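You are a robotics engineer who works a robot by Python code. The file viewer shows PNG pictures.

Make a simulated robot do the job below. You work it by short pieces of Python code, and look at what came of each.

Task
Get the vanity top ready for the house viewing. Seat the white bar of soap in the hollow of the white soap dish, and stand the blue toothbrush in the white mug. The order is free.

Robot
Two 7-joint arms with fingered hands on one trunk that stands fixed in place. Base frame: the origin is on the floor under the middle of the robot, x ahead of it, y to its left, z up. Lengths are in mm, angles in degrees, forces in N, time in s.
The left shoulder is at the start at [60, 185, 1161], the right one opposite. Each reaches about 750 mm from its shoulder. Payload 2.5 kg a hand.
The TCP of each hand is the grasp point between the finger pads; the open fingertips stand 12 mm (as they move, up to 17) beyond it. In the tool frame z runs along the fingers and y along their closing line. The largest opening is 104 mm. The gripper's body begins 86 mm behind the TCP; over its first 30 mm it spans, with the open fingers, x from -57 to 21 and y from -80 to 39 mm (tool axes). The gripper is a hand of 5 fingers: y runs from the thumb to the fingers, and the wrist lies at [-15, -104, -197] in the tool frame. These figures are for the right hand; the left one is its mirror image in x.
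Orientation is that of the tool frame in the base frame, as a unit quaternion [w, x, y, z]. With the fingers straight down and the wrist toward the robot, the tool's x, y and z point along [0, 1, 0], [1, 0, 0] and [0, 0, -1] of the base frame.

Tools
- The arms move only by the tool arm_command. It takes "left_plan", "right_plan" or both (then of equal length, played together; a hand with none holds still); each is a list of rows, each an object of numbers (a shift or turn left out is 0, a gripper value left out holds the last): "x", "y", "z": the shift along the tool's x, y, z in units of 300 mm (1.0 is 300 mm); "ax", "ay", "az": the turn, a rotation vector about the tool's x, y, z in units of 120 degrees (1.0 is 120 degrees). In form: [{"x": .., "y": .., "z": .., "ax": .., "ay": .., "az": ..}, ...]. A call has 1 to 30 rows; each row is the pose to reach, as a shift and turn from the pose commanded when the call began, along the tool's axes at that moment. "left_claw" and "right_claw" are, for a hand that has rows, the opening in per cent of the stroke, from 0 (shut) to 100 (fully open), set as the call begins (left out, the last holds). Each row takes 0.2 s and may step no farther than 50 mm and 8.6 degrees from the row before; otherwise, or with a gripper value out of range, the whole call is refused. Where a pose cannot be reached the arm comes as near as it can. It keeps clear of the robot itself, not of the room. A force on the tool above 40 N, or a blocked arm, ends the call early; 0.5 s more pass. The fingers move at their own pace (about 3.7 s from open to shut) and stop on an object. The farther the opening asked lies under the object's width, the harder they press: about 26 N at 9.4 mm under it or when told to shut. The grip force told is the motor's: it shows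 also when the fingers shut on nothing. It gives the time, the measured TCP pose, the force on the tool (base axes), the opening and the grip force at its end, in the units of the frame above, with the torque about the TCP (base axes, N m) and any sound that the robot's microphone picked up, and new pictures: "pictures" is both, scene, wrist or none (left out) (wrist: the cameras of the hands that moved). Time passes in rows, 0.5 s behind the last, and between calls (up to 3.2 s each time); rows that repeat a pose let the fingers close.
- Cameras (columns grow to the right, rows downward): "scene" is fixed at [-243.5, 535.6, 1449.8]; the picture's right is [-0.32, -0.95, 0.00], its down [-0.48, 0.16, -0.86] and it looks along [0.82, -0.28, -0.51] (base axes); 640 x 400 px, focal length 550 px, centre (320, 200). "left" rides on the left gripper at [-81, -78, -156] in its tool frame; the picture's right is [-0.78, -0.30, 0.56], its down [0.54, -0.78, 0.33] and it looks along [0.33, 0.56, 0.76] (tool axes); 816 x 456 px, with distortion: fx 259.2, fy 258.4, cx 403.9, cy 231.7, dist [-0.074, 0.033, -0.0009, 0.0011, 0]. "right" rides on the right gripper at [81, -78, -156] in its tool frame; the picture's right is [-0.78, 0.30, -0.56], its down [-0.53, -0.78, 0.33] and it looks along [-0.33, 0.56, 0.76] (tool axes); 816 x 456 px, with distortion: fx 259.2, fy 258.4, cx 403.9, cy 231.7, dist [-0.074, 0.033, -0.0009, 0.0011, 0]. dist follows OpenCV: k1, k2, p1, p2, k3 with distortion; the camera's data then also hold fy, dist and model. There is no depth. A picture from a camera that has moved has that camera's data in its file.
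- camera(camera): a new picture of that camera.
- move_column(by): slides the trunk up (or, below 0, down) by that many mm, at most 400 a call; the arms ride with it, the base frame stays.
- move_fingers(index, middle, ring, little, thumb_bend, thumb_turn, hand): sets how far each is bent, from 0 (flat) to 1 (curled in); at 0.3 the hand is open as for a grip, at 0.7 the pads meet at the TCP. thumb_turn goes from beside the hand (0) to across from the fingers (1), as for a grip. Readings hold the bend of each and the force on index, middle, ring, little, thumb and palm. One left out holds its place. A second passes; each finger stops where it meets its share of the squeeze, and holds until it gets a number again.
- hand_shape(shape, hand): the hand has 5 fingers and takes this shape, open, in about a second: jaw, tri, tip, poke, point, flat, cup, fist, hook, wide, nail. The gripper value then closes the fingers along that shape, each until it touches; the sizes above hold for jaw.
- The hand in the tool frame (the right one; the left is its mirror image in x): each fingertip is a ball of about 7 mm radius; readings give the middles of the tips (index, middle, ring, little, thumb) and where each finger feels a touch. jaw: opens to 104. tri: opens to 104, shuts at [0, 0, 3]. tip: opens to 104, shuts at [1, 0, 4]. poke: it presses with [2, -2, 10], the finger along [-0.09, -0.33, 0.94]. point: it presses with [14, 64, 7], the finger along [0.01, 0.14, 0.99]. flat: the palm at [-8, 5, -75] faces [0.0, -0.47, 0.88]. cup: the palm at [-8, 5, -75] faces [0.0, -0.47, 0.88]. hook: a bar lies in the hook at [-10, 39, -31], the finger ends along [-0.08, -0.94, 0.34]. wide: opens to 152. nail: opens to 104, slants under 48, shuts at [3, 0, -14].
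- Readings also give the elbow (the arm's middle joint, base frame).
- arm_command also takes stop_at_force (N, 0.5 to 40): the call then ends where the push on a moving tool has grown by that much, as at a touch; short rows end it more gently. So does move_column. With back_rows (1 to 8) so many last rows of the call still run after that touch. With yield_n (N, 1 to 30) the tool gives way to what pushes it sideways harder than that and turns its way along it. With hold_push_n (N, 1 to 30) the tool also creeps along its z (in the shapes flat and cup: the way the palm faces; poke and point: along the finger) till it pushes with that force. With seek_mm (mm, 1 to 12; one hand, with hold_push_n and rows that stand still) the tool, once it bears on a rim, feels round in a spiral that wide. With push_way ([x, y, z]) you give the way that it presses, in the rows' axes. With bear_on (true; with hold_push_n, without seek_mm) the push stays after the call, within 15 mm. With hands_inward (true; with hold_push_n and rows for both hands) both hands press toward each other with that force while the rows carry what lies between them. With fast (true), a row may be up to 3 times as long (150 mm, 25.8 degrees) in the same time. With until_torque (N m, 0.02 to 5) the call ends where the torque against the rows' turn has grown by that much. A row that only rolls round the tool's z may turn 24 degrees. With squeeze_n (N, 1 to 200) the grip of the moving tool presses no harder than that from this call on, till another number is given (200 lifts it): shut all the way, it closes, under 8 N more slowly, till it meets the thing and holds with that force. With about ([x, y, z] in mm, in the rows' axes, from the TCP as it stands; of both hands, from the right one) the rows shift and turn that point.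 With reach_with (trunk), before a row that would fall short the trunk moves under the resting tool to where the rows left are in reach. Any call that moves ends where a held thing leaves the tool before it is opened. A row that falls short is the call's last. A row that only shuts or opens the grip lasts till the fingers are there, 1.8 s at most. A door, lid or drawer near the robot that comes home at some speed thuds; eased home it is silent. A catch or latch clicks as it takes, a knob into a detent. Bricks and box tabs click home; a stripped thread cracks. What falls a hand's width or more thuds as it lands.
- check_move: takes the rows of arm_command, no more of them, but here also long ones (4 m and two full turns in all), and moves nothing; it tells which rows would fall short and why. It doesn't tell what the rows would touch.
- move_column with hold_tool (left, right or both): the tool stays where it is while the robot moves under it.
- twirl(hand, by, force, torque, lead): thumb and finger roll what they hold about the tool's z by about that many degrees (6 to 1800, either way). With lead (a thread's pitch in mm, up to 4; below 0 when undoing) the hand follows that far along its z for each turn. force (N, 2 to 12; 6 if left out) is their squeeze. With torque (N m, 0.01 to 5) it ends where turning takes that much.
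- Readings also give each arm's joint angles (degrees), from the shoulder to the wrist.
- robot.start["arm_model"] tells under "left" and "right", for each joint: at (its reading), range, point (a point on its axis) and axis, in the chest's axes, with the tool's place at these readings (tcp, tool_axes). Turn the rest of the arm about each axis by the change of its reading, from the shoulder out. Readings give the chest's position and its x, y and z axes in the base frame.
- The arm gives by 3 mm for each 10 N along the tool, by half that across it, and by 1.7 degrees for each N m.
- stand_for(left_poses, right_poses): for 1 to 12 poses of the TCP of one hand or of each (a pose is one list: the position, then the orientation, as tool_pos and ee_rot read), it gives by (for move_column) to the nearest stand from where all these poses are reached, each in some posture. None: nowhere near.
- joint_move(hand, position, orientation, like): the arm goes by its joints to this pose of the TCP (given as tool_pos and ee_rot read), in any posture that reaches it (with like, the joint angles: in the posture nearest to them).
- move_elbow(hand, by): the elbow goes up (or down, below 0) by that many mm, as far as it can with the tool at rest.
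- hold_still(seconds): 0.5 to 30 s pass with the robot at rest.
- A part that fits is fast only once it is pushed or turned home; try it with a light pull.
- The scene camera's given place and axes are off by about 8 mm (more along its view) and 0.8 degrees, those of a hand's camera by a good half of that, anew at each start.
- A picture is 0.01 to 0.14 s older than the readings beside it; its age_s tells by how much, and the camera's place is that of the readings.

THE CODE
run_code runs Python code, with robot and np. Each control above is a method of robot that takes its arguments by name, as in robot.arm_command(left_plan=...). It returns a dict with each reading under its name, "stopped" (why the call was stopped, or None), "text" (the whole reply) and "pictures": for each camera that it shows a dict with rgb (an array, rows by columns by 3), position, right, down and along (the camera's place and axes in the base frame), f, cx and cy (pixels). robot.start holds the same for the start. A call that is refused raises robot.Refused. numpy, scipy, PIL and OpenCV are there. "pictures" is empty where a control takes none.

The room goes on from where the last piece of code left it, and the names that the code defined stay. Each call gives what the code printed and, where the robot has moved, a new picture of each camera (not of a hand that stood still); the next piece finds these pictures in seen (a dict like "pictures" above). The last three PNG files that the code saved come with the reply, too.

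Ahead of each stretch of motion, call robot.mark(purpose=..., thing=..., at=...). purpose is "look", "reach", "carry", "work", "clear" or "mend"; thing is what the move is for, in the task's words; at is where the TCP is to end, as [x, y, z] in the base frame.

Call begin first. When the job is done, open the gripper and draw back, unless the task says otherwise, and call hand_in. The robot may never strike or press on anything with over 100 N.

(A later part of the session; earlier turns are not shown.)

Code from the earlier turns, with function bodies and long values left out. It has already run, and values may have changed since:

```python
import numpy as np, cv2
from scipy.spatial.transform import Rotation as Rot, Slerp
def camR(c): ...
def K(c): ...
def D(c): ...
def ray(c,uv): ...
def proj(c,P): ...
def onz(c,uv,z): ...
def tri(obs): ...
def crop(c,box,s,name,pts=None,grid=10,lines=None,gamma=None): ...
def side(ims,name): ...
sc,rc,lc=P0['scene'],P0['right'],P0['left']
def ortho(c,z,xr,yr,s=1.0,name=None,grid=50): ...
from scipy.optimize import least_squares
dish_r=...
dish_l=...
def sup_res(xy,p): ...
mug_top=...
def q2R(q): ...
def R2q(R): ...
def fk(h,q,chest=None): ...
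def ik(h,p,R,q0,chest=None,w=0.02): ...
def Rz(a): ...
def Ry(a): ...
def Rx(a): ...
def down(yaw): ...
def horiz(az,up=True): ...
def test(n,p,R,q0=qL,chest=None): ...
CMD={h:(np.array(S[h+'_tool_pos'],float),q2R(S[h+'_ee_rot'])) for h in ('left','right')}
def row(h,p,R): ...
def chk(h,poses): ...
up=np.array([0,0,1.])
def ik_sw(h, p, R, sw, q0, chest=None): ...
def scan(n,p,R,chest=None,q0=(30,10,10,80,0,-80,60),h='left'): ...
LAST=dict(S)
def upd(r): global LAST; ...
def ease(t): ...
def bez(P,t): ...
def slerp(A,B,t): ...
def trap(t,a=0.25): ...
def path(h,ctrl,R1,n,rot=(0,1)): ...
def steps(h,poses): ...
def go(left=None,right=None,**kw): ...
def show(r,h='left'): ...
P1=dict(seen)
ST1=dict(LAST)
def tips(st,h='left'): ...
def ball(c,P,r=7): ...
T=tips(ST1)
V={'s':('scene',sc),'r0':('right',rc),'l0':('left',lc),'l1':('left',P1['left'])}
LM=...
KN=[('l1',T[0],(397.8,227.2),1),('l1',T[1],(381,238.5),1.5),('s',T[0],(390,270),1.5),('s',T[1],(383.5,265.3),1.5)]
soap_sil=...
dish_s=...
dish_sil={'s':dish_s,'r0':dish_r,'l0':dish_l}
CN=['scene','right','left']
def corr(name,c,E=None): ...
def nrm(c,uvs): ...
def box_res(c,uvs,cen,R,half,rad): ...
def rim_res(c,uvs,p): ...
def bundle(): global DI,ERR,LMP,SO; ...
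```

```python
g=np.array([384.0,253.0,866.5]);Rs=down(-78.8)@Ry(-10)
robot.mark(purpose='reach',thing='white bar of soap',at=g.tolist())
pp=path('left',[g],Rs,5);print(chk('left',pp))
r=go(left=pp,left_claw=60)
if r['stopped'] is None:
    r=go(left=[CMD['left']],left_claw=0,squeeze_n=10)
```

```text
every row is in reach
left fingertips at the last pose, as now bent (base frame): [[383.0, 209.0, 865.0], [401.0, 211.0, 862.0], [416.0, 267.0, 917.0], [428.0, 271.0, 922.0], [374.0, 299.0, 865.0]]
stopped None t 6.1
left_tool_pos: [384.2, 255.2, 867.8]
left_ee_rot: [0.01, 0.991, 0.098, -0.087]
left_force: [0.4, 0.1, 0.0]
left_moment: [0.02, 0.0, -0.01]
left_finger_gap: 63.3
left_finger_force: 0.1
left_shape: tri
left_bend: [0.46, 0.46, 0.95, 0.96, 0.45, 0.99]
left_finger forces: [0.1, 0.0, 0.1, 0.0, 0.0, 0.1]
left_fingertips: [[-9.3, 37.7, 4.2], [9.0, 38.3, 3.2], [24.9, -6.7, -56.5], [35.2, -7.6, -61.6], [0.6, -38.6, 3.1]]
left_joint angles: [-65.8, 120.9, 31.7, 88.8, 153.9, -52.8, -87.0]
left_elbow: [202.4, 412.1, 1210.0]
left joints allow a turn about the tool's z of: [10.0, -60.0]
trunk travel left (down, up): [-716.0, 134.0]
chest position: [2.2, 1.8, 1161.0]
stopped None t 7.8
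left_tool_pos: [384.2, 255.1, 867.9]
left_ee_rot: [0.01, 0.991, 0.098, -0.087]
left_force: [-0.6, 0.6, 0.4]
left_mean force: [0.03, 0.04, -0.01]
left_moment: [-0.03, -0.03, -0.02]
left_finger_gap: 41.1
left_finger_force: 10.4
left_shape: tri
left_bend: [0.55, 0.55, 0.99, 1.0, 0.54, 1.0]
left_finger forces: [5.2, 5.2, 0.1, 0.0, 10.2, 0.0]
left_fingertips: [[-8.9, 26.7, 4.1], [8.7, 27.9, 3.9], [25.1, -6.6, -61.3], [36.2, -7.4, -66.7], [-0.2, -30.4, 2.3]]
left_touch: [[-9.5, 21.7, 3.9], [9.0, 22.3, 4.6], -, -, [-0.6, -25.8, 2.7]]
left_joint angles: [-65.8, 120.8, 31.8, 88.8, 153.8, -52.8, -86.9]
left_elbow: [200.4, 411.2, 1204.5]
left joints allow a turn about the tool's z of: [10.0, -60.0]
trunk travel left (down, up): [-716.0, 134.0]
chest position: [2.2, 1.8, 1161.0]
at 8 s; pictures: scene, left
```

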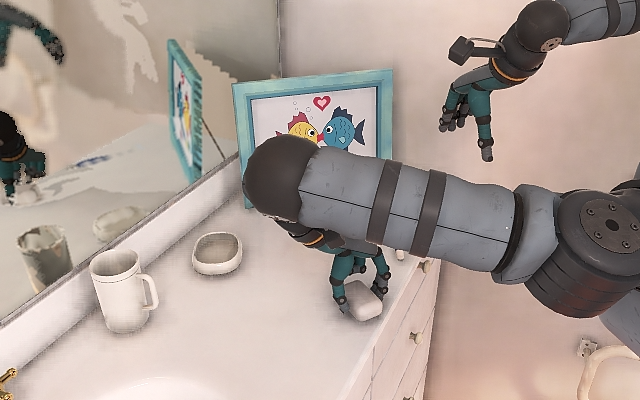

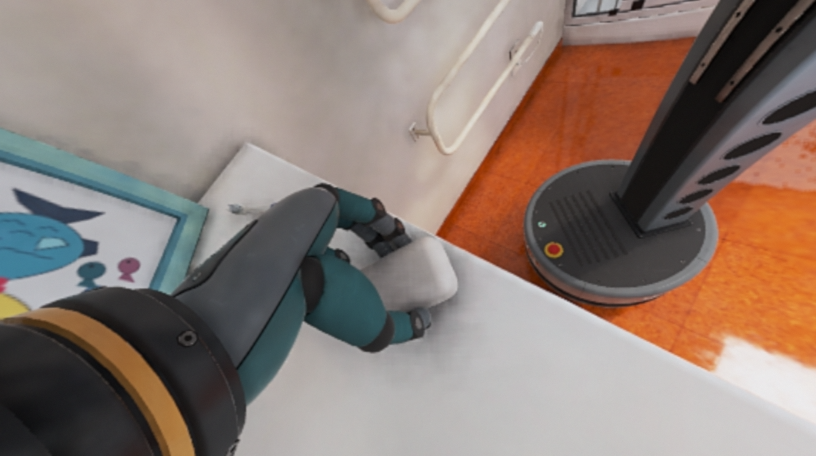

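```python
P2=dict(seen);ST2=dict(LAST)
pG,RG=CMD['left']
soap_t=RG.T@(SO[:3]-pG);print('soap in tool',soap_t);soap_t[1]=-1.9
Rd=Rz(DI[2]-SO[3])@RG
dc=np.array([DI[0],DI[1],0])
pd=dc+[0,0,915]-Rd@soap_t;print(pd)
pp=path('left',[pG+90*up,pd+30*up,pd],Rd,24,rot=(0.08,1));print(steps('left',pp))
print(chk('left',pp+[(pd-20*up,Rd),(pd-42*up,Rd)]))
print(chk('left',[(pG+50*up,RG),((pG+pd)/2+50*up,down(0)@Ry(-10)),(pd,Rd),(pd-42*up,Rd)]))
q=np.array(LAST['left_joint angles'])
for p,R in pp[::2]+[pp[-1],(pd-42*up,Rd)]:
    q,e=ik('left',p,R,q);print(p,q,round(e,1),fk('left',q)[2][[3,5]].ravel())
```

```text
soap in tool [0.4 1.9 5.4]
[593.3 447.2 920.4]
(np.float64(23.690640965425192), np.float64(1.4684154917321464))
left hand would fall short: row 9, 10, 11, 12, 13, 14, 15, 16, 17, 18, 19, 20, 21, 22, 23, 24, 25, 26 (row 9: joint 1, 5 at its end (1 is at the shoulder); short by 7.0 mm and 1.0 degrees; no clear posture reaches the last pose from here; with reach_with the robot looks for a place from which the rows are in reach)
left fingertips at the last pose, as now bent (base frame): [[576.0, 423.0, 877.0], [593.0, 418.0, 873.0], [629.0, 443.0, 935.0], [640.0, 440.0, 939.0], [601.0, 476.0, 876.0]]
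left hand would fall short: row 3, 4 (row 3: joint 1, 5 at its end (1 is at the shoulder); short by 104.0 mm and 76.0 degrees; no clear posture reaches the last pose from here; with reach_with the robot looks for a place from which the rows are in reach)
left fingertips at the last pose, as now bent (base frame): [[576.0, 423.0, 877.0], [593.0, 418.0, 873.0], [629.0, 443.0, 935.0], [640.0, 440.0, 939.0], [601.0, 476.0, 876.0]]
[384.2 255.1 869.1] [-65.  122.9  29.2  86.7 157.7 -53.5 -89.7] 0.0 [ 207.4  405.8 1209.2  411.9  367.7 1060.5]
[385.3 256.1 878.6] [-63.2 122.8  28.8  86.9 157.4 -54.9 -88.8] 0.0 [ 205.2  406.2 1213.6  413.5  368.5 1070. ]
[392.  262.2 895.3] [-61.8 123.6  29.5  84.1 157.6 -59.5 -89.4] 0.0 [ 206.9  403.8 1218.9  423.8  373.7 1086.7]
[410.6 279.3 914.3] [-63.6 126.7  31.9  74.5 159.6 -68.4 -93. ] 0.0 [ 219.3  394.6 1220.   448.1  389.  1105.6]
[438.4 304.9 928.2] [-65.  131.3  31.   63.  163.  -76.2 -98.6] 9.9 [ 235.3  380.6 1222.6  470.6  407.3 1126. ]
[471.4 335.2 936.7] [ -65.   133.6   30.1   55.3  163.   -80.1 -102.7] 34.3 [ 242.4  372.9 1225.8  481.2  421.3 1147.8]
[506.1 367.1 940.5] [ -65.   135.5   28.6   49.5  163.   -81.5 -107.4] 63.6 [ 247.6  367.  1227.9  486.5  432.1 1163.8]
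[539.1 397.4 940.1] [ -65.   136.7   26.6   45.8  163.   -80.8 -112.1] 93.9 [ 251.   362.9 1229.1  488.6  439.4 1173.2]
[566.9 423.  936.2] [ -65.   137.6   24.7   43.9  163.   -79.  -116.5] 121.0 [ 253.2  360.2 1229.8  489.2  443.4 1176.9]
[585.5 440.1 929.8] [ -65.   138.3   22.8   43.4  163.   -77.2 -120.4] 140.5 [ 254.8  358.3 1230.3  489.6  444.2 1176.2]
[592.2 446.3 924. ] [ -65.   138.9   21.4   43.7  163.   -76.4 -123.6] 149.1 [ 256.3  356.4 1230.8  490.5  442.2 1173.8]
[593.2 447.2 920.8] [ -65.   139.3   20.7   44.   163.   -76.3 -125.4] 151.4 [ 257.3  355.1 1231.1  491.2  440.3 1172.2]
[593.3 447.2 920.4] [ -65.   139.4   20.6   44.   163.   -76.3 -125.6] 151.6 [ 257.4  354.9 1231.2  491.3  440.  1171.9]
[593.3 447.2 878.4] [ -65.   138.1   18.6   50.2  163.   -69.1 -126.2] 161.8 [ 253.8  359.9 1229.2  482.9  435.8 1144.5]
at 8 s; pictures: scene
```

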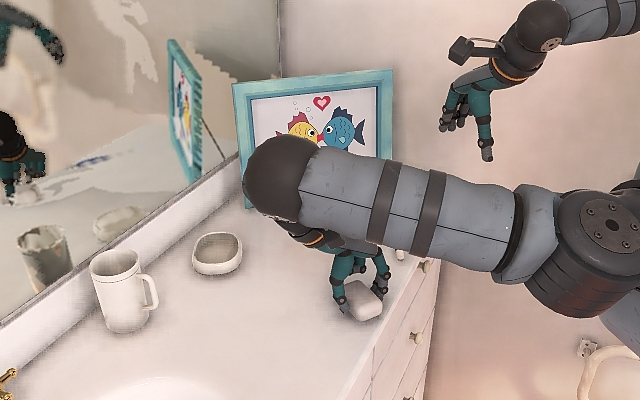

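```python
Rd=Rz(DI[2]-SO[3]+180)@RG
pd=dc+[0,0,915]-Rd@soap_t;print(pd)
for ctrl in ([pG+90*up,pd+30*up,pd],[pG+80*up,pG+[40,80,60],pd+[-80,0,20],pd],[pG+80*up,pG+[0,120,60],pd+[-200,30,20],pd]):
    pp=path('left',ctrl,Rd,24,rot=(0.08,1));print(steps('left',pp))
    print(chk('left',pp+[(pd-20*up,Rd),(pd-42*up,Rd)]))
print(chk('left',[(pG+50*up,RG),((pG+pd)/2+50*up,down(0)@Ry(-10)),(pd,Rd),(pd-42*up,Rd)]))
pp=path('left',[pG+90*up,pd+30*up,pd],Rd,24,rot=(0.08,1))
q=np.array(LAST['left_joint angles'])
for p,R in pp[::2]+[pp[-1],(pd-42*up,Rd)]:
    q,e=ik('left',p,R,q);print(p,q,round(e,1),fk('left',q)[2][[3,5]].ravel())
```

```text
[593.2 451.2 920.4]
(np.float64(23.90967598885414), np.float64(8.122377347142603))
left hand would fall short: row 22, 23, 24, 25, 26 (row 22: joint 1, 2 at its end (1 is at the shoulder); short by 4.0 mm and 3.0 degrees; another posture of the arm reaches the last pose; with reach_with the robot looks for a place from which the rows are in reach)
left fingertips at the last pose, as now bent (base frame): [[609.0, 473.0, 877.0], [592.0, 478.0, 874.0], [557.0, 453.0, 935.0], [545.0, 456.0, 939.0], [585.0, 420.0, 876.0]]
(np.float64(22.226094758158812), np.float64(8.122377347142603))
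left hand would fall short: row 23, 24, 25, 26 (row 23: joint 1, 2 at its end (1 is at the shoulder); short by 6.0 mm and 4.0 degrees; another posture of the arm reaches the last pose; with reach_with the robot looks for a place from which the rows are in reach)
left fingertips at the last pose, as now bent (base frame): [[609.0, 473.0, 877.0], [592.0, 478.0, 874.0], [557.0, 453.0, 935.0], [545.0, 456.0, 939.0], [585.0, 420.0, 876.0]]
(np.float64(26.79062145539306), np.float64(8.122377347142603))
left hand would fall short: row 19, 23, 24, 25, 26 (row 19: joint 2 at its end (1 is at the shoulder); short by 25.0 mm and 8.0 degrees; another posture of the arm reaches the last pose; with reach_with the robot looks for a place from which the rows are in reach)
left fingertips at the last pose, as now bent (base frame): [[609.0, 473.0, 877.0], [592.0, 478.0, 874.0], [557.0, 453.0, 935.0], [545.0, 456.0, 939.0], [585.0, 420.0, 876.0]]
left hand would fall short: row 3, 4 (row 3: joint 1, 2 at its end (1 is at the shoulder); short by 9.0 mm and 4.0 degrees; another posture of the arm reaches the last pose; with reach_with the robot looks for a place from which the rows are in reach)
left fingertips at the last pose, as now bent (base frame): [[609.0, 473.0, 877.0], [592.0, 478.0, 874.0], [557.0, 453.0, 935.0], [545.0, 456.0, 939.0], [585.0, 420.0, 876.0]]
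[384.2 255.1 869.1] [-65.  122.9  29.2  86.7 157.7 -53.5 -89.7] 0.0 [ 207.4  405.8 1209.2  411.9  367.7 1060.5]
[385.3 256.1 878.6] [-62.5 122.2  28.3  87.8 157.3 -53.6 -87.6] 0.0 [ 202.4  407.9 1214.1  410.2  369.3 1070. ]
[392.  262.4 895.3] [-55.2 119.1  23.9  91.5 156.5 -49.  -78.8] 0.0 [ 183.7  416.5 1223.4  396.4  378.2 1086.7]
[410.6 279.8 914.3] [-45.5 117.1  16.1  93.9 156.1 -41.7 -66.1] 0.0 [ 164.3  422.3 1235.6  382.6  392.3 1105.6]
[438.4 305.9 928.2] [-39.8 118.7   9.7  92.7 158.  -34.5 -54.9] 0.0 [ 159.8  419.6 1248.9  380.   406.1 1119.5]
[471.4 336.9 936.7] [-39.4 123.    5.7  88.9 162.  -27.2 -44.3] 0.0 [ 169.5  409.7 1261.9  387.3  416.7 1128. ]
[506.1 369.4 940.5] [-43.  128.2   4.3  83.4 163.  -20.8 -29.4] 0.0 [ 189.   395.6 1269.2  403.   422.5 1131.8]
[539.  400.3 940.1] [-48.5 135.6   1.9  76.5 163.  -15.9 -10.7] 0.0 [ 217.8  373.  1272.6  425.2  422.5 1131.4]
[566.8 426.4 936.2] [-55.2 144.9  -3.4  68.7 163.  -14.   11.7] 0.0 [ 251.9  340.6 1268.9  451.3  415.9 1127.5]
[585.5 443.9 929.8] [-61.5 146.    3.7  61.1 126.  -21.8  59.8] 0.0 [ 266.6  334.3 1249.2  477.5  401.5 1121.1]
[592.2 450.2 924. ] [-65.  146.   12.3  58.7 105.4 -34.5  88.8] 5.8 [ 273.   331.9 1237.5  493.4  378.9 1116.6]
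[593.2 451.2 920.8] [-65.  146.   15.1  60.3  99.1 -41.1 101.8] 15.8 [ 273.4  331.1 1238.   495.6  365.9 1116.2]
[593.2 451.2 920.4] [-65.  146.   15.4  60.5  98.6 -41.9 103.2] 17.1 [ 273.4  331.  1238.   495.8  364.5 1116.2]
[593.2 451.2 878.4] [-65.  146.   10.1  67.   92.9 -34.8 113.5] 36.9 [ 272.7  332.5 1237.2  475.9  365.6 1085.6]
at 8 s; pictures: scene
```

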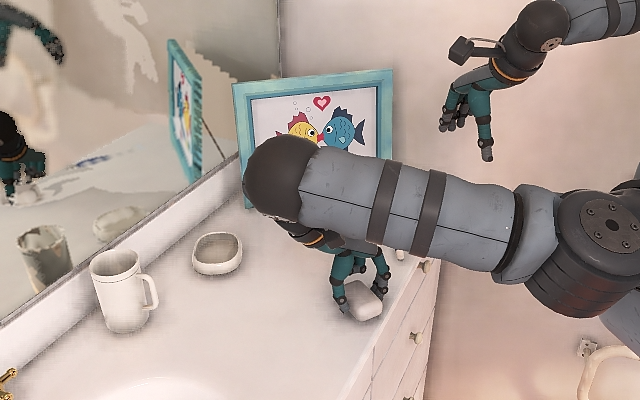

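```python
qc=np.array(LAST['left_joint angles']);ch=LAST['chest position']
qa,e=ik('left',pG+60*up,RG,qc,ch);print(qa,e)
pd=dc+[0,0,925]-Rd@soap_t
for sw in (30,60,90,110):
    qb,e,_=ik_sw('left',pd,Rd,sw,np.array([60,40,-46,52,24,-74,83.]),ch);print('sw',sw,qb,e)
    for t in np.linspace(0,1,11):
        P,R,pts=fk('left',qa+(qb-qa)*t,ch);print('   ',P,'tilt',round(np.degrees(np.arccos((R@RG.T)[2,2]))),pts[3],pts[5])
```

```text
[-54.8 119.8  30.2  89.9 152.5 -60.4 -80.7] 0.0023212203162629903
sw 30 [ 60.4  30.8 -17.2  49.6   1.9 -82.8  66. ] 5.200107973893535e-13
code16:8: RuntimeWarning: invalid value encountered in arccos
  P,R,pts=fk('left',qa+(qb-qa)*t,ch);print('   ',P,'tilt',round(np.degrees(np.arccos((R@RG.T)[2,2]))),pts[3],pts[5])
Traceback (most recent call last):
  File "code16", line 8, in <module>
    P,R,pts=fk('left',qa+(qb-qa)*t,ch);print('   ',P,'tilt',round(np.degrees(np.arccos((R@RG.T)[2,2]))),pts[3],pts[5])
                                                            ~~~~~^^^^^^^^^^^^^^^^^^^^^^^^^^^^^^^^^^^^^^
ValueError: cannot convert float NaN to integer
at 8 s; pictures: none, as the robot has not moved
```

```python
for sw in (30,60,90,110):
    qb,e,_=ik_sw('left',pd,Rd,sw,np.array([60,40,-46,52,24,-74,83.]),ch);print('sw',sw,qb,e)
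    for t in np.linspace(0,1,11):
        P,R,pts=fk('left',qa+(qb-qa)*t,ch);print('   ',P,'tilt',round(np.degrees(np.arccos(min(1,(R@RG.T)[2,2])))),pts[3],pts[5])
```

```text
sw 30 [ 60.4  30.8 -17.2  49.6   1.9 -82.8  66. ] 5.200107973893535e-13
    [384.2 255.1 927.9] tilt 0 [ 185.6  413.5 1229.2] [ 411.9  367.7 1119.2]
    [394.7 347.5 944.3] tilt 9 [ 143.5  433.3 1224.6] [ 388.8  430.5 1152. ]
    [388.6 427.6 950.8] tilt 15 [ 107.9  446.8 1204.8] [ 358.   483.4 1165.3]
    [375.  489.5 942.3] tilt 17 [  83.8  453.5 1173.2] [ 329.5  523.3 1158.7]
    [364.7 529.9 919.5] tilt 17 [  74.6  453.2 1134.9] [ 312.2  548.  1136.2]
    [366.5 548.9 888.4] tilt 17 [  81.8  446.  1095.8] [ 312.4  556.3 1105.3]
    [385.6 548.9 858.3] tilt 17 [ 104.7  431.9 1061.8] [ 332.4  547.6 1075.6]
    [422.3 534.5 839.3] tilt 17 [ 140.2  411.5 1038.4] [ 370.   522.4 1056.4]
    [473.4 510.8 840.4] tilt 15 [ 183.9  385.1 1029.4] [ 419.2  482.  1055.5]
    [533.1 482.2 869. ] tilt 10 [ 230.   353.5 1037.1] [ 471.3  428.4 1077.2]
    [593.2 451.2 930.4] tilt 0 [ 272.4  317.6 1061.3] [ 516.5  364.1 1121.6]
sw 60 [ 68.6  41.  -49.5  49.6  27.1 -79.6  78.5] 2.8020796891824246e-13
    [384.2 255.1 927.9] tilt 0 [ 185.6  413.5 1229.2] [ 411.9  367.7 1119.2]
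    [387.1 345.4 939.7] tilt 9 [ 145.3  431.8 1228. ] [ 387.6  431.9 1146.1]
    [374.7 419.1 940.8] tilt 14 [ 110.8  444.9 1212. ] [ 356.8  484.5 1154. ]
    [357.9 471.7 927.1] tilt 17 [  87.2  452.4 1184.5] [ 329.7  522.6 1143.1]
    [347.5 502.4 900.7] tilt 20 [  77.9  454.1 1150.4] [ 315.   544.4 1118. ]
    [351.4 513.5 868.6] tilt 23 [  84.1  449.9 1115.3] [ 318.2  549.  1086.9]
    [373.2 509.6 839.9] tilt 25 [ 105.4  439.9 1085.1] [ 340.6  537.  1059.5]
    [412.3 496.7 823.8] tilt 25 [ 138.8  424.5 1065.1] [ 379.   509.9 1044.6]
    [465.9 480.5 828.7] tilt 21 [ 179.8  404.  1059.1] [ 426.7  470.1 1048.7]
    [528.7 465.1 862. ] tilt 13 [ 223.   378.9 1069. ] [ 475.3  420.5 1074.6]
    [593.2 451.2 930.4] tilt 0 [ 262.6  349.9 1094.8] [ 516.5  364.1 1121.6]
sw 90 [ 84.   45.5 -87.6  49.6  51.7 -71.4  88.7] 5.157062321369138e-13
    [384.2 255.1 927.9] tilt 0 [ 185.6  413.5 1229.2] [ 411.9  367.7 1119.2]
    [380.7 346.4 935.7] tilt 9 [ 144.3  431.5 1230.6] [ 383.6  436.7 1140.4]
    [362.1 415.6 930.9] tilt 15 [ 109.1  444.5 1215.9] [ 349.2  491.3 1141. ]
    [341.7 458.9 909.9] tilt 19 [  85.8  452.1 1189. ] [ 320.6  527.9 1121.7]
    [331.4 477.7 877.1] tilt 24 [  78.   454.2 1155.7] [ 307.7  544.8 1089.2]
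    [337.9 477.1 841.1] tilt 30 [  86.9  450.7 1122.6] [ 315.4  542.6 1053.8]
    [362.9 465.  811.8] tilt 33 [ 111.   441.9 1096.5] [ 343.1  523.8 1026.7]
    [404.7 450.5 797.8] tilt 33 [ 146.6  428.1 1082.9] [ 385.2  492.  1016.7]
    [460.4 441.3 807.1] tilt 27 [ 187.8  409.9 1085.3] [ 433.7  452.  1029. ]
    [525.9 441.9 848.3] tilt 16 [ 228.2  387.9 1104.9] [ 480.   408.1 1064.6]
    [593.2 451.2 930.4] tilt 0 [ 261.4  362.7 1140.6] [ 516.5  364.2 1121.6]
sw 110 [  95.3   43.9 -113.7   49.7   68.   -64.    93.4] 3.2376772522148957e-13
    [384.2 255.1 927.9] tilt 0 [ 185.6  413.5 1229.2] [ 411.9  367.7 1119.2]
    [376.6 348.1 932.2] tilt 9 [ 142.2  432.1 1231. ] [ 379.2  441.7 1135.4]
    [353.6 414.  921.7] tilt 15 [ 105.7  445.3 1214.9] [ 340.7  498.1 1128.6]
    [331.2 449.3 893.8] tilt 21 [  82.9  452.7 1185.9] [ 310.4  532.4 1100.4]
    [321.7 457.1 854.8] tilt 29 [  77.5  454.1 1150.9] [ 299.2  543.6 1059.9]
    [330.6 445.3 815.4] tilt 35 [  90.5  449.6 1117.9] [ 311.3  533.8 1019.9]
    [357.7 425.2 785.5] tilt 39 [ 119.3  439.6 1094.6] [343.9 507.7 993. ]
    [400.7 408.8 773.2] tilt 38 [ 158.4  424.8 1086.7] [389.5 471.8 987.6]
    [457.4 406.1 786.1] tilt 32 [ 200.9  405.7 1097.3] [ 438.8  432.6 1007.5]
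    [524.7 421.3 834.4] tilt 19 [ 239.   383.4 1126.7] [ 483.6  395.5 1052.8]
    [593.2 451.2 930.4] tilt 0 [ 265.8  358.5 1171.9] [ 516.5  364.2 1121.6]
at 8 s; pictures: none, as the robot has not moved
```

```python
import itertools,time
pd=dc+[0,0,915]-Rd@soap_t
def carry(c1,c2,r1,tilt,n=26,r0=0.05):
    pp=path('left',[pG+90*up,np.array(c1,float),np.array(c2,float),pd],Rd,n,rot=(r0,r1));out=[]
    for i,(p,R) in enumerate(pp):
        t=np.clip(((i+1)/n-0.08)/0.92,0,1);out.append((p,Ry(-tilt*np.sin(np.pi*t)**2)@R))
    return out
t0=time.time();good=[]
for c1,c2 in [((400,300,950),(500,400,950)),((380,330,960),(420,450,960)),((340,330,960),(380,470,960)),((360,380,930),(430,520,930))]:
  for r1 in (0.9,1.0):
    for tilt in (0,15,30):
        pp=carry(c1,c2,r1,tilt);tx=chk('left',pp+[(pd-42*up,Rd)])
        print(c1,c2,r1,tilt,np.array(steps('left',pp)),tx.split('\n')[0][:150])
print(time.time()-t0)
```

```text
(400, 300, 950) (500, 400, 950) 0.9 0 [22.9  8.1] left hand would fall short: row 16, 17, 18, 19, 20, 21, 22, 23, 24, 25, 26, 27 (row 16: joint 2, 5 at its end (1 is at the shoulder); short by 18.0 mm
(400, 300, 950) (500, 400, 950) 0.9 15 [22.9  8.3] left hand would fall short: row 17, 18, 19, 20, 21, 22, 23, 24, 25, 26, 27 (row 17: joint 2, 5 at its end (1 is at the shoulder); short by 11.0 mm and
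(400, 300, 950) (500, 400, 950) 0.9 30 [22.9  9. ] left hand would fall short: row 18, 19, 20, 21, 22, 23, 24, 25, 26, 27 (row 18: joint 2, 5 at its end (1 is at the shoulder); short by 11.0 mm and 5.0
(400, 300, 950) (500, 400, 950) 1.0 0 [22.9  7.3] left hand would fall short: row 18, 19, 20, 21, 22, 23, 24, 25, 26, 27 (row 18: joint 2, 5 at its end (1 is at the shoulder); short by 11.0 mm and 4.0
(400, 300, 950) (500, 400, 950) 1.0 15 [22.9  7.5] left hand would fall short: row 19, 20, 21, 22, 23, 24, 25, 26, 27 (row 19: joint 2, 5 at its end (1 is at the shoulder); short by 10.0 mm and 4.0 deg
(400, 300, 950) (500, 400, 950) 1.0 30 [22.9  8.2] left hand would fall short: row 20, 21, 22, 23, 24, 25, 26, 27 (row 20: joint 2, 5 at its end (1 is at the shoulder); short by 15.0 mm and 6.0 degrees
(380, 330, 960) (420, 450, 960) 0.9 0 [25.2  8.1] left hand would fall short: row 17, 18, 19, 20, 21, 22, 23, 24, 25, 26, 27 (row 17: joint 2, 5 at its end (1 is at the shoulder); short by 12.0 mm and
(380, 330, 960) (420, 450, 960) 0.9 15 [25.2  8.3] left hand would fall short: row 18, 19, 20, 21, 22, 23, 24, 25, 26, 27 (row 18: joint 2, 5 at its end (1 is at the shoulder); short by 10.0 mm and 4.0
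(380, 330, 960) (420, 450, 960) 0.9 30 [25.2  9. ] left hand would fall short: row 19, 20, 21, 22, 23, 24, 25, 26, 27 (row 19: joint 2, 5 at its end (1 is at the shoulder); short by 15.0 mm and 6.0 deg
(380, 330, 960) (420, 450, 960) 1.0 0 [25.2  7.3] left hand would fall short: row 19, 20, 21, 22, 23, 24, 25, 26, 27 (row 19: joint 2, 5 at its end (1 is at the shoulder); short by 7.0 mm and 2.0 degr
(380, 330, 960) (420, 450, 960) 1.0 15 [25.2  7.5] left hand would fall short: row 20, 21, 22, 23, 24, 25, 26, 27 (row 20: joint 2, 5 at its end (1 is at the shoulder); short by 12.0 mm and 4.0 degrees
(380, 330, 960) (420, 450, 960) 1.0 30 [25.2  8.2] every row is in reach
(340, 330, 960) (380, 470, 960) 0.9 0 [28.7  8.1] left hand would fall short: row 17, 18, 19, 20, 21, 22, 23, 24, 25, 26, 27 (row 17: joint 2, 5 at its end (1 is at the shoulder); short by 6.0 mm and 
(340, 330, 960) (380, 470, 960) 0.9 15 [28.7  8.3] left hand would fall short: row 19, 20, 21, 22, 23, 24, 25, 26, 27 (row 19: joint 2, 5 at its end (1 is at the shoulder); short by 27.0 mm and 9.0 deg
(340, 330, 960) (380, 470, 960) 0.9 30 [28.7  9. ] left hand would fall short: row 19, 20, 21, 22, 23, 24, 25, 26, 27 (row 19: joint 2, 5 at its end (1 is at the shoulder); short by 7.0 mm and 3.0 degr
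(340, 330, 960) (380, 470, 960) 1.0 0 [28.7  7.3] left hand would fall short: row 20, 21, 22, 23, 24, 25, 26, 27 (row 20: joint 2, 5 at its end (1 is at the shoulder); short by 24.0 mm and 7.0 degrees
(340, 330, 960) (380, 470, 960) 1.0 15 [28.7  7.5] left hand would fall short: row 20, 21, 22, 23, 24, 25, 26, 27 (row 20: joint 2, 5 at its end (1 is at the shoulder); short by 5.0 mm and 2.0 degrees;
(340, 330, 960) (380, 470, 960) 1.0 30 [28.7  8.2] every row is in reach
(360, 380, 930) (430, 520, 930) 0.9 0 [23.8  8.1] left hand would fall short: row 18, 19, 20, 21, 22, 23, 24, 25, 26, 27 (row 18: joint 2, 5 at its end (1 is at the shoulder); short by 4.0 mm and 2.0 
(360, 380, 930) (430, 520, 930) 0.9 15 [23.8  8.3] left hand would fall short: row 19, 20, 21, 22, 23, 24, 25, 26, 27 (row 19: joint 2, 5 at its end (1 is at the shoulder); short by 8.0 mm and 3.0 degr
(360, 380, 930) (430, 520, 930) 0.9 30 [23.8  9. ] left hand would fall short: row 20, 21, 22, 23, 24, 25, 26, 27 (row 20: joint 2, 5 at its end (1 is at the shoulder); short by 22.0 mm and 9.0 degrees
(360, 380, 930) (430, 520, 930) 1.0 0 [23.8  7.3] left hand would fall short: row 25, 26, 27 (row 25: joint 1, 2 at its end (1 is at the shoulder); short by 8.0 mm and 3.0 degrees; another posture of 
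(360, 380, 930) (430, 520, 930) 1.0 15 [23.8  7.5] left hand would fall short: row 21, 22, 23, 24, 25, 26, 27 (row 21: joint 2, 5 at its end (1 is at the shoulder); short by 16.0 mm and 5.0 degrees; an
(360, 380, 930) (430, 520, 930) 1.0 30 [23.8  8.2] every row is in reach
11.769841194152832
at 8 s; pictures: scene
```

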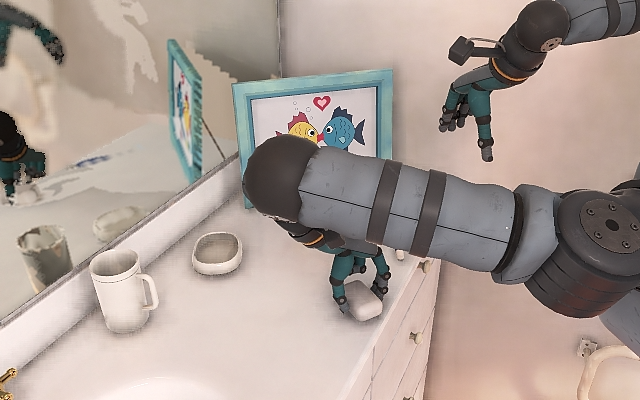

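```python
probe=[(pd-42*up,Rd),(np.array([600,290,870.]),down(70))]
for c1,c2 in [((380,330,960),(420,450,960)),((340,330,960),(380,470,960)),((360,380,930),(430,520,930)),((340,380,930),(330,480,930)),((330,330,920),(330,420,920))]:
  for r0 in (0.05,):
    for tilt in (0,20,26,30,34):
        pp=carry(c1,c2,1.0,tilt,r0=r0);tx=chk('left',pp+probe)
        print(c1,c2,tilt,np.array(steps('left',pp)),tx.split('\n')[0][:170])
```

```text
(380, 330, 960) (420, 450, 960) 0 [25.2  7.3] left hand would fall short: row 19, 20, 21, 22, 23, 24, 25, 26, 27, 28 (row 19: joint 2, 5 at its end (1 is at the shoulder); short by 7.0 mm and 2.0 degrees; another pos
(380, 330, 960) (420, 450, 960) 20 [25.2  7.7] left hand would fall short: row 20, 21, 22, 23, 24, 25, 26, 27, 28 (row 20: joint 2, 5 at its end (1 is at the shoulder); short by 7.0 mm and 3.0 degrees; another posture
(380, 330, 960) (420, 450, 960) 26 [25.2  8. ] left hand would fall short: row 21, 22, 23, 24, 25, 26, 27, 28 (row 21: joint 2, 5 at its end (1 is at the shoulder); short by 24.0 mm and 8.0 degrees; another posture of
(380, 330, 960) (420, 450, 960) 30 [25.2  8.2] every row is in reach
(380, 330, 960) (420, 450, 960) 34 [25.2  8.5] every row is in reach
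(340, 330, 960) (380, 470, 960) 0 [28.7  7.3] left hand would fall short: row 20, 21, 22, 23, 24, 25, 26, 27, 28 (row 20: joint 2, 5 at its end (1 is at the shoulder); short by 24.0 mm and 7.0 degrees; another postur
(340, 330, 960) (380, 470, 960) 20 [28.7  7.7] left hand would fall short: row 21, 22, 23, 24, 25, 26, 27, 28 (row 21: joint 2, 5 at its end (1 is at the shoulder); short by 27.0 mm and 8.0 degrees; another posture of
(340, 330, 960) (380, 470, 960) 26 [28.7  8. ] every row is in reach
(340, 330, 960) (380, 470, 960) 30 [28.7  8.2] every row is in reach
(340, 330, 960) (380, 470, 960) 34 [28.7  8.5] every row is in reach
(360, 380, 930) (430, 520, 930) 0 [23.8  7.3] left hand would fall short: row 25, 26, 27, 28 (row 25: joint 1, 2 at its end (1 is at the shoulder); short by 8.0 mm and 3.0 degrees; another posture of the arm reaches 
(360, 380, 930) (430, 520, 930) 20 [23.8  7.7] left hand would fall short: row 21, 22, 23, 24, 25, 26, 27, 28 (row 21: joint 2, 5 at its end (1 is at the shoulder); short by 12.0 mm and 4.0 degrees; another posture of
(360, 380, 930) (430, 520, 930) 26 [23.8  8. ] left hand would fall short: row 21, 22, 23, 24, 25, 26, 27, 28 (row 21: joint 2, 5 at its end (1 is at the shoulder); short by 10.0 mm and 4.0 degrees; another posture of
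(360, 380, 930) (430, 520, 930) 30 [23.8  8.2] every row is in reach
(360, 380, 930) (430, 520, 930) 34 [23.8  8.5] every row is in reach
(340, 380, 930) (330, 480, 930) 0 [30.5  7.3] left hand would fall short: row 20, 21, 22, 23, 24, 25, 26, 27, 28 (row 20: joint 2, 5 at its end (1 is at the shoulder); short by 8.0 mm and 2.0 degrees; another posture
(340, 380, 930) (330, 480, 930) 20 [30.5  7.7] left hand would fall short: row 21, 22, 23, 24, 25, 26, 27, 28 (row 21: joint 2, 5 at its end (1 is at the shoulder); short by 20.0 mm and 5.0 degrees; another posture of
(340, 380, 930) (330, 480, 930) 26 [30.5  8. ] every row is in reach
(340, 380, 930) (330, 480, 930) 30 [30.5  8.2] every row is in reach
(340, 380, 930) (330, 480, 930) 34 [30.5  8.5] every row is in reach
(330, 330, 920) (330, 420, 920) 0 [31.9  7.3] left hand would fall short: row 20, 21, 22, 23, 24, 25, 26, 27, 28 (row 20: joint 2, 5 at its end (1 is at the shoulder); short by 31.0 mm and 8.0 degrees; another postur
(330, 330, 920) (330, 420, 920) 20 [31.9  7.7] left hand would fall short: row 20, 21, 22, 23, 24, 25, 26, 27, 28 (row 20: joint 2, 5 at its end (1 is at the shoulder); short by 5.0 mm and 2.0 degrees; another posture
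(330, 330, 920) (330, 420, 920) 26 [31.9  8. ] left hand would fall short: row 21, 22, 23, 24, 25, 26, 27, 28 (row 21: joint 2, 5 at its end (1 is at the shoulder); short by 31.0 mm and 8.0 degrees; another posture of
(330, 330, 920) (330, 420, 920) 30 [31.9  8.2] every row is in reach
(330, 330, 920) (330, 420, 920) 34 [31.9  8.5] every row is in reach
at 8 s; pictures: scene
```

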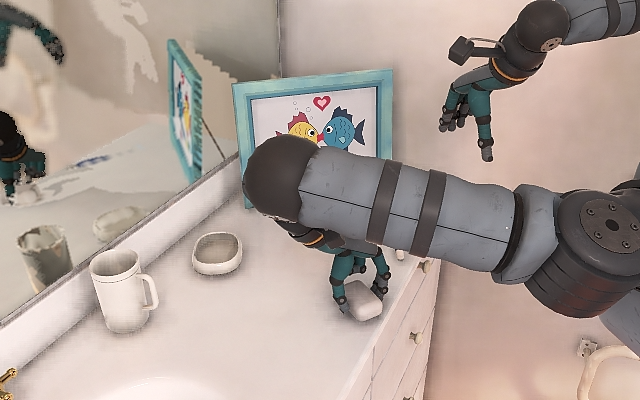

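```python
pp=carry((360,330,955),(400,460,960),1.0,34);tx=chk('left',pp+probe);print(steps('left',pp),tx)
if tx.startswith('every'):
    robot.mark(purpose='carry',thing='white bar of soap',at=pd.tolist())
    r=go(left=pp)
```

```text
(np.float64(26.869518403023246), np.float64(8.500331368718479)) every row is in reach
left fingertips at the last pose, as now bent (base frame): [[617.0, 311.0, 866.0], [600.0, 317.0, 866.0], [574.0, 291.0, 931.0], [563.0, 294.0, 937.0], [589.0, 260.0, 867.0]]
stopped None t 14.1
left_tool_pos: [593.3, 449.6, 921.1]
left_ee_rot: [0.088, 0.142, 0.986, -0.01]
left_force: [-0.6, 0.3, -0.9]
left_moment: [0.01, -0.03, 0.02]
left_finger_gap: 40.0
left_finger_force: 10.0
left_shape: tri
left_bend: [0.55, 0.55, 1.0, 1.0, 0.53, 1.0]
left_finger forces: [5.0, 4.9, 0.0, 0.0, 10.1, 0.0]
left_fingertips: [[-8.9, 26.7, 4.1], [8.7, 27.9, 3.9], [25.4, -5.4, -65.8], [37.8, -4.7, -70.3], [-1.9, -31.0, 3.3]]
left_touch: [[-8.6, 21.8, 3.7], [9.4, 21.7, 3.7], -, -, [-1.3, -26.2, 3.1]]
left_joint angles: [56.7, 29.5, -12.1, 53.7, -1.8, -83.6, 64.8]
left_elbow: [269.1, 313.6, 1048.0]
left joints allow a turn about the tool's z of: [90.0, -20.0]
trunk travel left (down, up): [-716.0, 134.0]
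chest position: [4.9, 1.6, 1161.5]
at 14 s; pictures: scene, left
```

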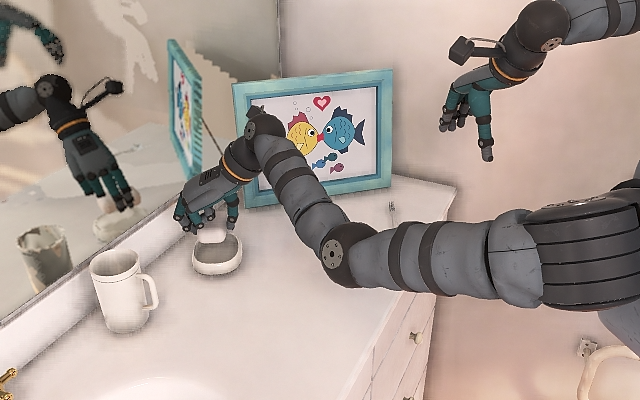

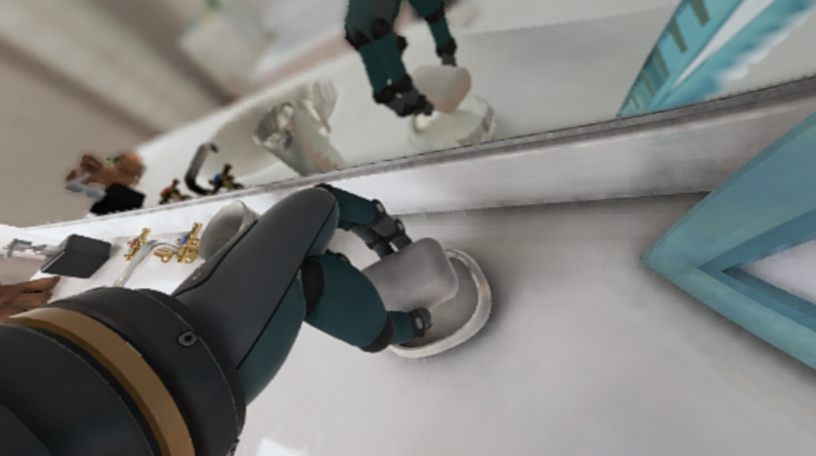

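```python
P3=dict(seen);P3['right']=robot.camera(camera='right')['pictures']['right'];ST3=dict(LAST)
def rim3(p,n=60):
    t=np.linspace(0,2*np.pi,n);u=p[3]*np.sign(np.cos(t))*abs(np.cos(t))**(2/p[5]);v=p[4]*np.sign(np.sin(t))*abs(np.sin(t))**(2/p[5])
    return np.c_[u,v,0*u]@Rz(p[2]).T+[p[0],p[1],p[6]]
def box_out(c,cen,R,half,rad):
    rs=np.random.RandomState(0).randn(3000,3);rs/=np.linalg.norm(rs,axis=1)[:,None]
    P=(np.sign(rs)*(half-rad)+rs*rad)@R.T+cen;h=cv2.convexHull(proj(c,P).astype(np.float32))[:,0];return np.r_[h,h[:1]]
p,R=CMD['left'];Rsoap=R@RG.T@Rz(SO[3]);cs=p+R@soap_t;print(cs)
def ov(n,box,s):
    c=corr(n,P3[n]);return crop(c,box,s,None,lines=[proj(c,rim3(DI)),box_out(c,cs,Rsoap,SO[4:7],SO[7])],gamma=1)
side([ov('left',(350,210,510,375),6),ov('scene',(170,200,255,290),8)],'a.png');ov('right',(0,0,180,120),6).save('b.png')
crop(P3['left'],(185,185,275,275),8,'c.png',gamma=1)
```

```text
[593.3 447.6 915.7]
at 14 s; pictures: a.png, b.png, c.png
```

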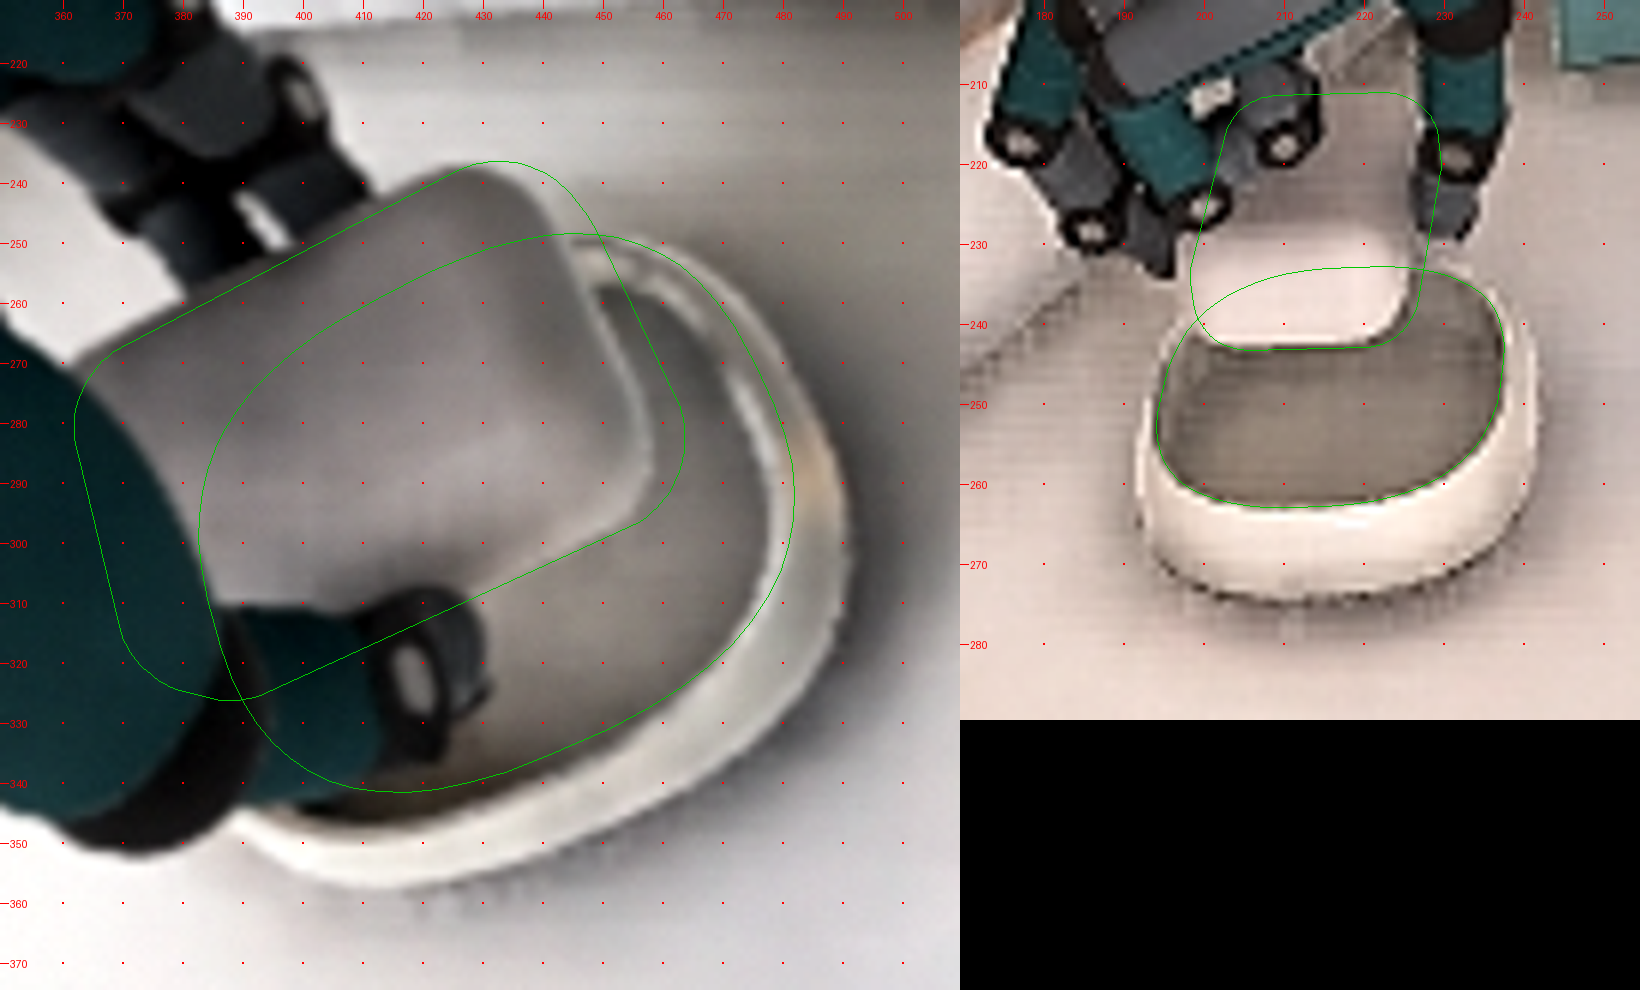

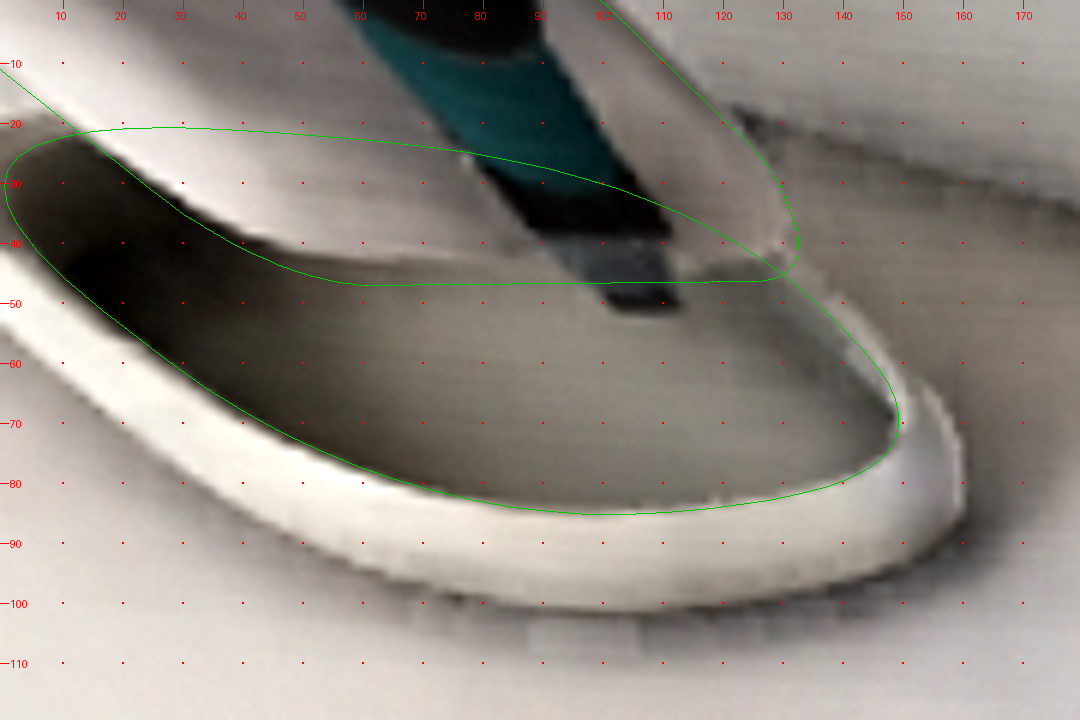

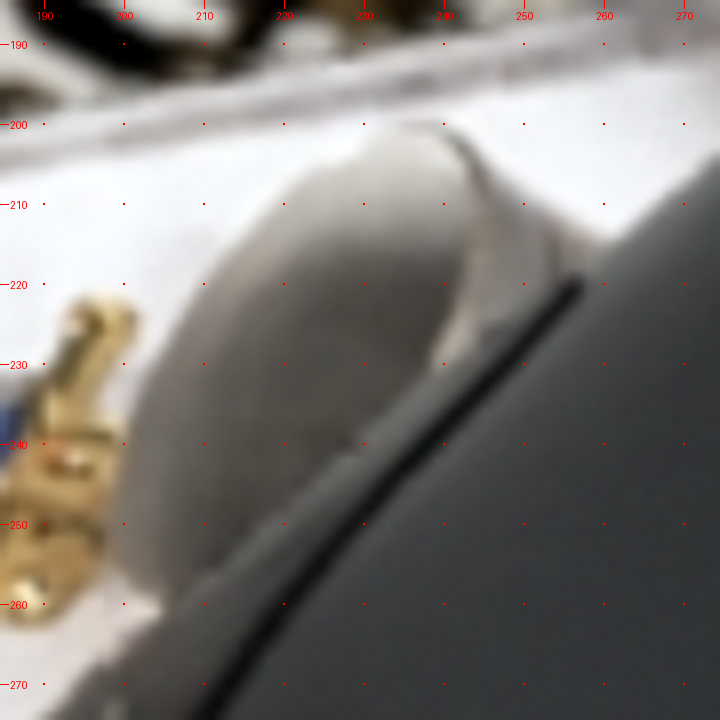

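```python
V['l3']=('left',P3['left']);V['r3']=('right',P3['right'])
dish_sil['l3']=[(450,257),(456,257.5),(463,262),(470,272),(475,282),(477.7,293),(476.7,305),(471,316),(460,326.5),(445,337.5),(430,344.5),(415,348.3),(402,347.5)]
held_sil={'l3':[(365,267),(381,258.5),(398,249.5),(412,242.5),(425,237),(433,238.3),(440,244.5),(446,255),(453,269),(458.3,284),(456,294.5),(447,301),(433,307)],
 's':[(196.7,232),(197.2,238),(201,242),(210,242.3),(220,242),(224.5,239),(226,233)],
 'r3':[(15,22),(30,33),(45,40),(60,42.3),(80,42.7),(120,42),(128,39),(125,27),(115,15)]}
mug_sil={'s':mug_top,'l3':[(199,246),(202,235),(209,221),(218,209.5),(228,202.5),(236,199.7),(242,201.7),(245.7,208),(245.5,220),(243,228),(198,253),(200,258)]}
def bundle():
    global ERR,SO,DI,LMP,MG,HS
    names=list(LM);X0=np.array([tri([(V[v][1],uv) for v,uv in LM[n].items()])[0] for n in names])
    sig=np.array([[5,5,8,.5,.5,.5],[4,4,5,.3,.3,.3],[4,4,5,.3,.3,.3]])
    def f(x):
        E=x[:18].reshape(3,6);so=x[18:26];di=x[26:33];mg=x[33:37];hs=x[37:41];X=x[41:].reshape(-1,3);C={k:corr(n,c,E) for k,(n,c) in V.items()};res=[(E/sig).ravel()]
        for n,P in zip(names,X):
            for v,uv in LM[n].items(): res.append((proj(C[v],P)[0]-uv)/0.6)
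        for v,P,uv,s in KN: res.append((proj(C[v],P)[0]-uv)/s/2)
        for v,u in soap_sil.items(): res.append(box_res(C[v],u,so[:3],Rz(so[3]),so[4:7],so[7])/1.0)
        for v,u in held_sil.items(): res.append(box_res(C[v],u,hs[:3],Rz(hs[3]),so[4:7],so[7])/1.0)
        for v,u in dish_sil.items(): res.append(rim_res(C[v],u,di)/1.5)
        for v,u in mug_sil.items(): res.append(rim_res(C[v],u,[mg[0],mg[1],0,mg[3],mg[3],2,mg[2]])/1.5)
        return np.concatenate(res)
    r=least_squares(f,np.r_[ERR.ravel(),SO,DI,470,612,960,35,593,448,915,-16,X0.ravel()],loss='soft_l1',max_nfev=40)
    x=r.x;ERR=x[:18].reshape(3,6);SO=x[18:26];DI=x[26:33];MG=x[33:37];HS=x[37:41];LMP=dict(zip(names,x[41:].reshape(-1,3)))
    sd=np.sqrt(np.diag(np.linalg.inv(r.jac.T@r.jac)))
    with np.printoptions(precision=2): print(ERR,'\nsoap',SO,sd[18:26],'\ndish',DI,sd[26:33],'\nmug',MG,sd[33:37],'\nheld',HS,sd[37:41],'\nrms',np.std(r.fun),abs(r.fun).max())
    print({k:LMP[k] for k in LMP if k in('bh','bt','estop','green') or k[0]=='_'})
bundle()
```

```text
[[ 0.06 -8.46  9.04 -0.36  0.11  0.73]
 [ 5.89 -0.17 -7.87 -0.05 -0.37  0.45]
 [ 1.71 -0.21 -4.21 -0.26 -0.16  0.51]] 
soap [382.52 253.38 864.68  10.97  36.8   24.1   14.47  11.93] [0.61 0.59 2.43 0.7  0.42 0.4  0.7  1.05] 
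dish [589.11 446.58 -15.85  45.89  37.85   2.55 875.24] [0.69 0.59 1.62 0.48 0.44 0.12 2.26] 
mug [478.33 607.68 964.1   34.99] [0.96 1.09 2.02 0.38] 
held [590.55 447.76 920.19 -17.03] [0.64 0.63 2.24 1.1 ] 
rms 0.5625156835446354 2.1377334447684446
{'estop': array([162. ,  50.6, 236. ]), 'green': array([162.7, -37.3, 238.4]), 'bh': array([556.8, 107. , 858.1]), 'bt': array([492.4, 131.7, 858.4])}
at 14 s; pictures: none, as the robot has not moved
```

```python
p,R=CMD['left'];tg=p+[-1.6,-1.2,0]
robot.mark(purpose='carry',thing='white bar of soap',at=(tg-48*up).tolist())
dz=[5,10,15,20,25,30,33.5,36.5,39,41,43,45,47,49,51]
pp=[(p+(tg-p)*min(1,d/20)-d*up,R) for d in dz];print(chk('left',pp))
r=go(left=pp,stop_at_force=2.5)
```

```text
every row is in reach
left fingertips at the last pose, as now bent (base frame): [[608.0, 472.0, 868.0], [591.0, 477.0, 865.0], [555.0, 454.0, 931.0], [543.0, 457.0, 932.0], [584.0, 419.0, 867.0]]
stopped stopped in row 10 (left hand): the force on the tool changed by as much as was asked; the commanded pose now lies on the row's line, as far along as the tool got t 16.6
left_tool_pos: [591.5, 448.2, 884.7]
left_ee_rot: [0.089, 0.142, 0.986, -0.01]
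left_force: [0.3, -0.2, 0.6]
left_moment: [-0.03, -0.04, -0.01]
left_finger_gap: 41.8
left_finger_force: 10.2
left_shape: tri
left_bend: [0.55, 0.54, 1.0, 1.0, 0.54, 1.0]
left_finger forces: [5.4, 5.2, 0.0, 0.0, 10.2, 0.0]
left_fingertips: [[-8.9, 26.7, 4.1], [8.7, 27.9, 3.9], [25.4, -5.4, -65.8], [37.8, -4.7, -70.3], [-0.3, -30.6, 2.3]]
left_touch: [[-9.0, 22.1, 4.4], [9.2, 22.4, 4.5], -, -, [-0.2, -25.8, 3.1]]
left_joint angles: [52.5, 28.7, -11.6, 52.9, -2.3, -79.5, 67.1]
left_elbow: [259.5, 309.4, 1032.1]
left joints allow a turn about the tool's z of: [90.0, -20.0]
trunk travel left (down, up): [-717.0, 133.0]
chest position: [4.6, 1.6, 1161.4]
stopped in row 10 (left hand): the force on the tool changed by as much as was asked; the commanded pose now lies on the row's line, as far along as the tool got
at 17 s; pictures: scene, left
```

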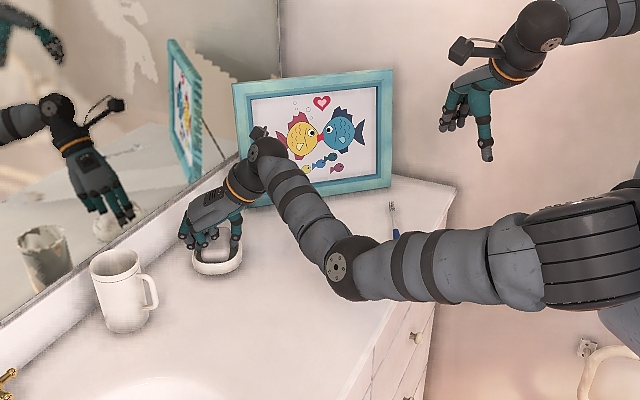

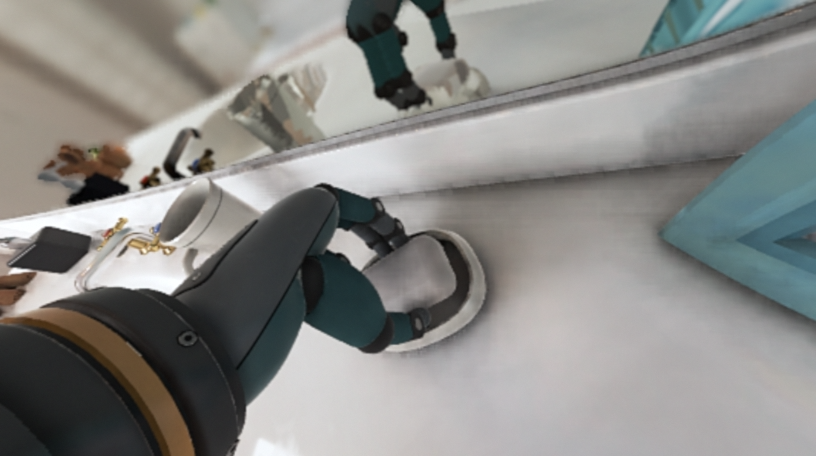

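```python
P4=dict(seen);P4['right']=robot.camera(camera='right')['pictures']['right'];ST4=dict(LAST)
side([crop(P4['left'],(350,200,500,365),6,None,gamma=0.7,grid=0),crop(P4['scene'],(175,215,255,290),10,None,gamma=0.7,grid=0)],'a.png');crop(P4['right'],(0,0,180,120),6,'b.png',gamma=0.7,grid=0)
crop(P4['left'],(145,165,275,290),7,'c.png',gamma=1)
```

```text
at 17 s; pictures: a.png, b.png, c.png
```

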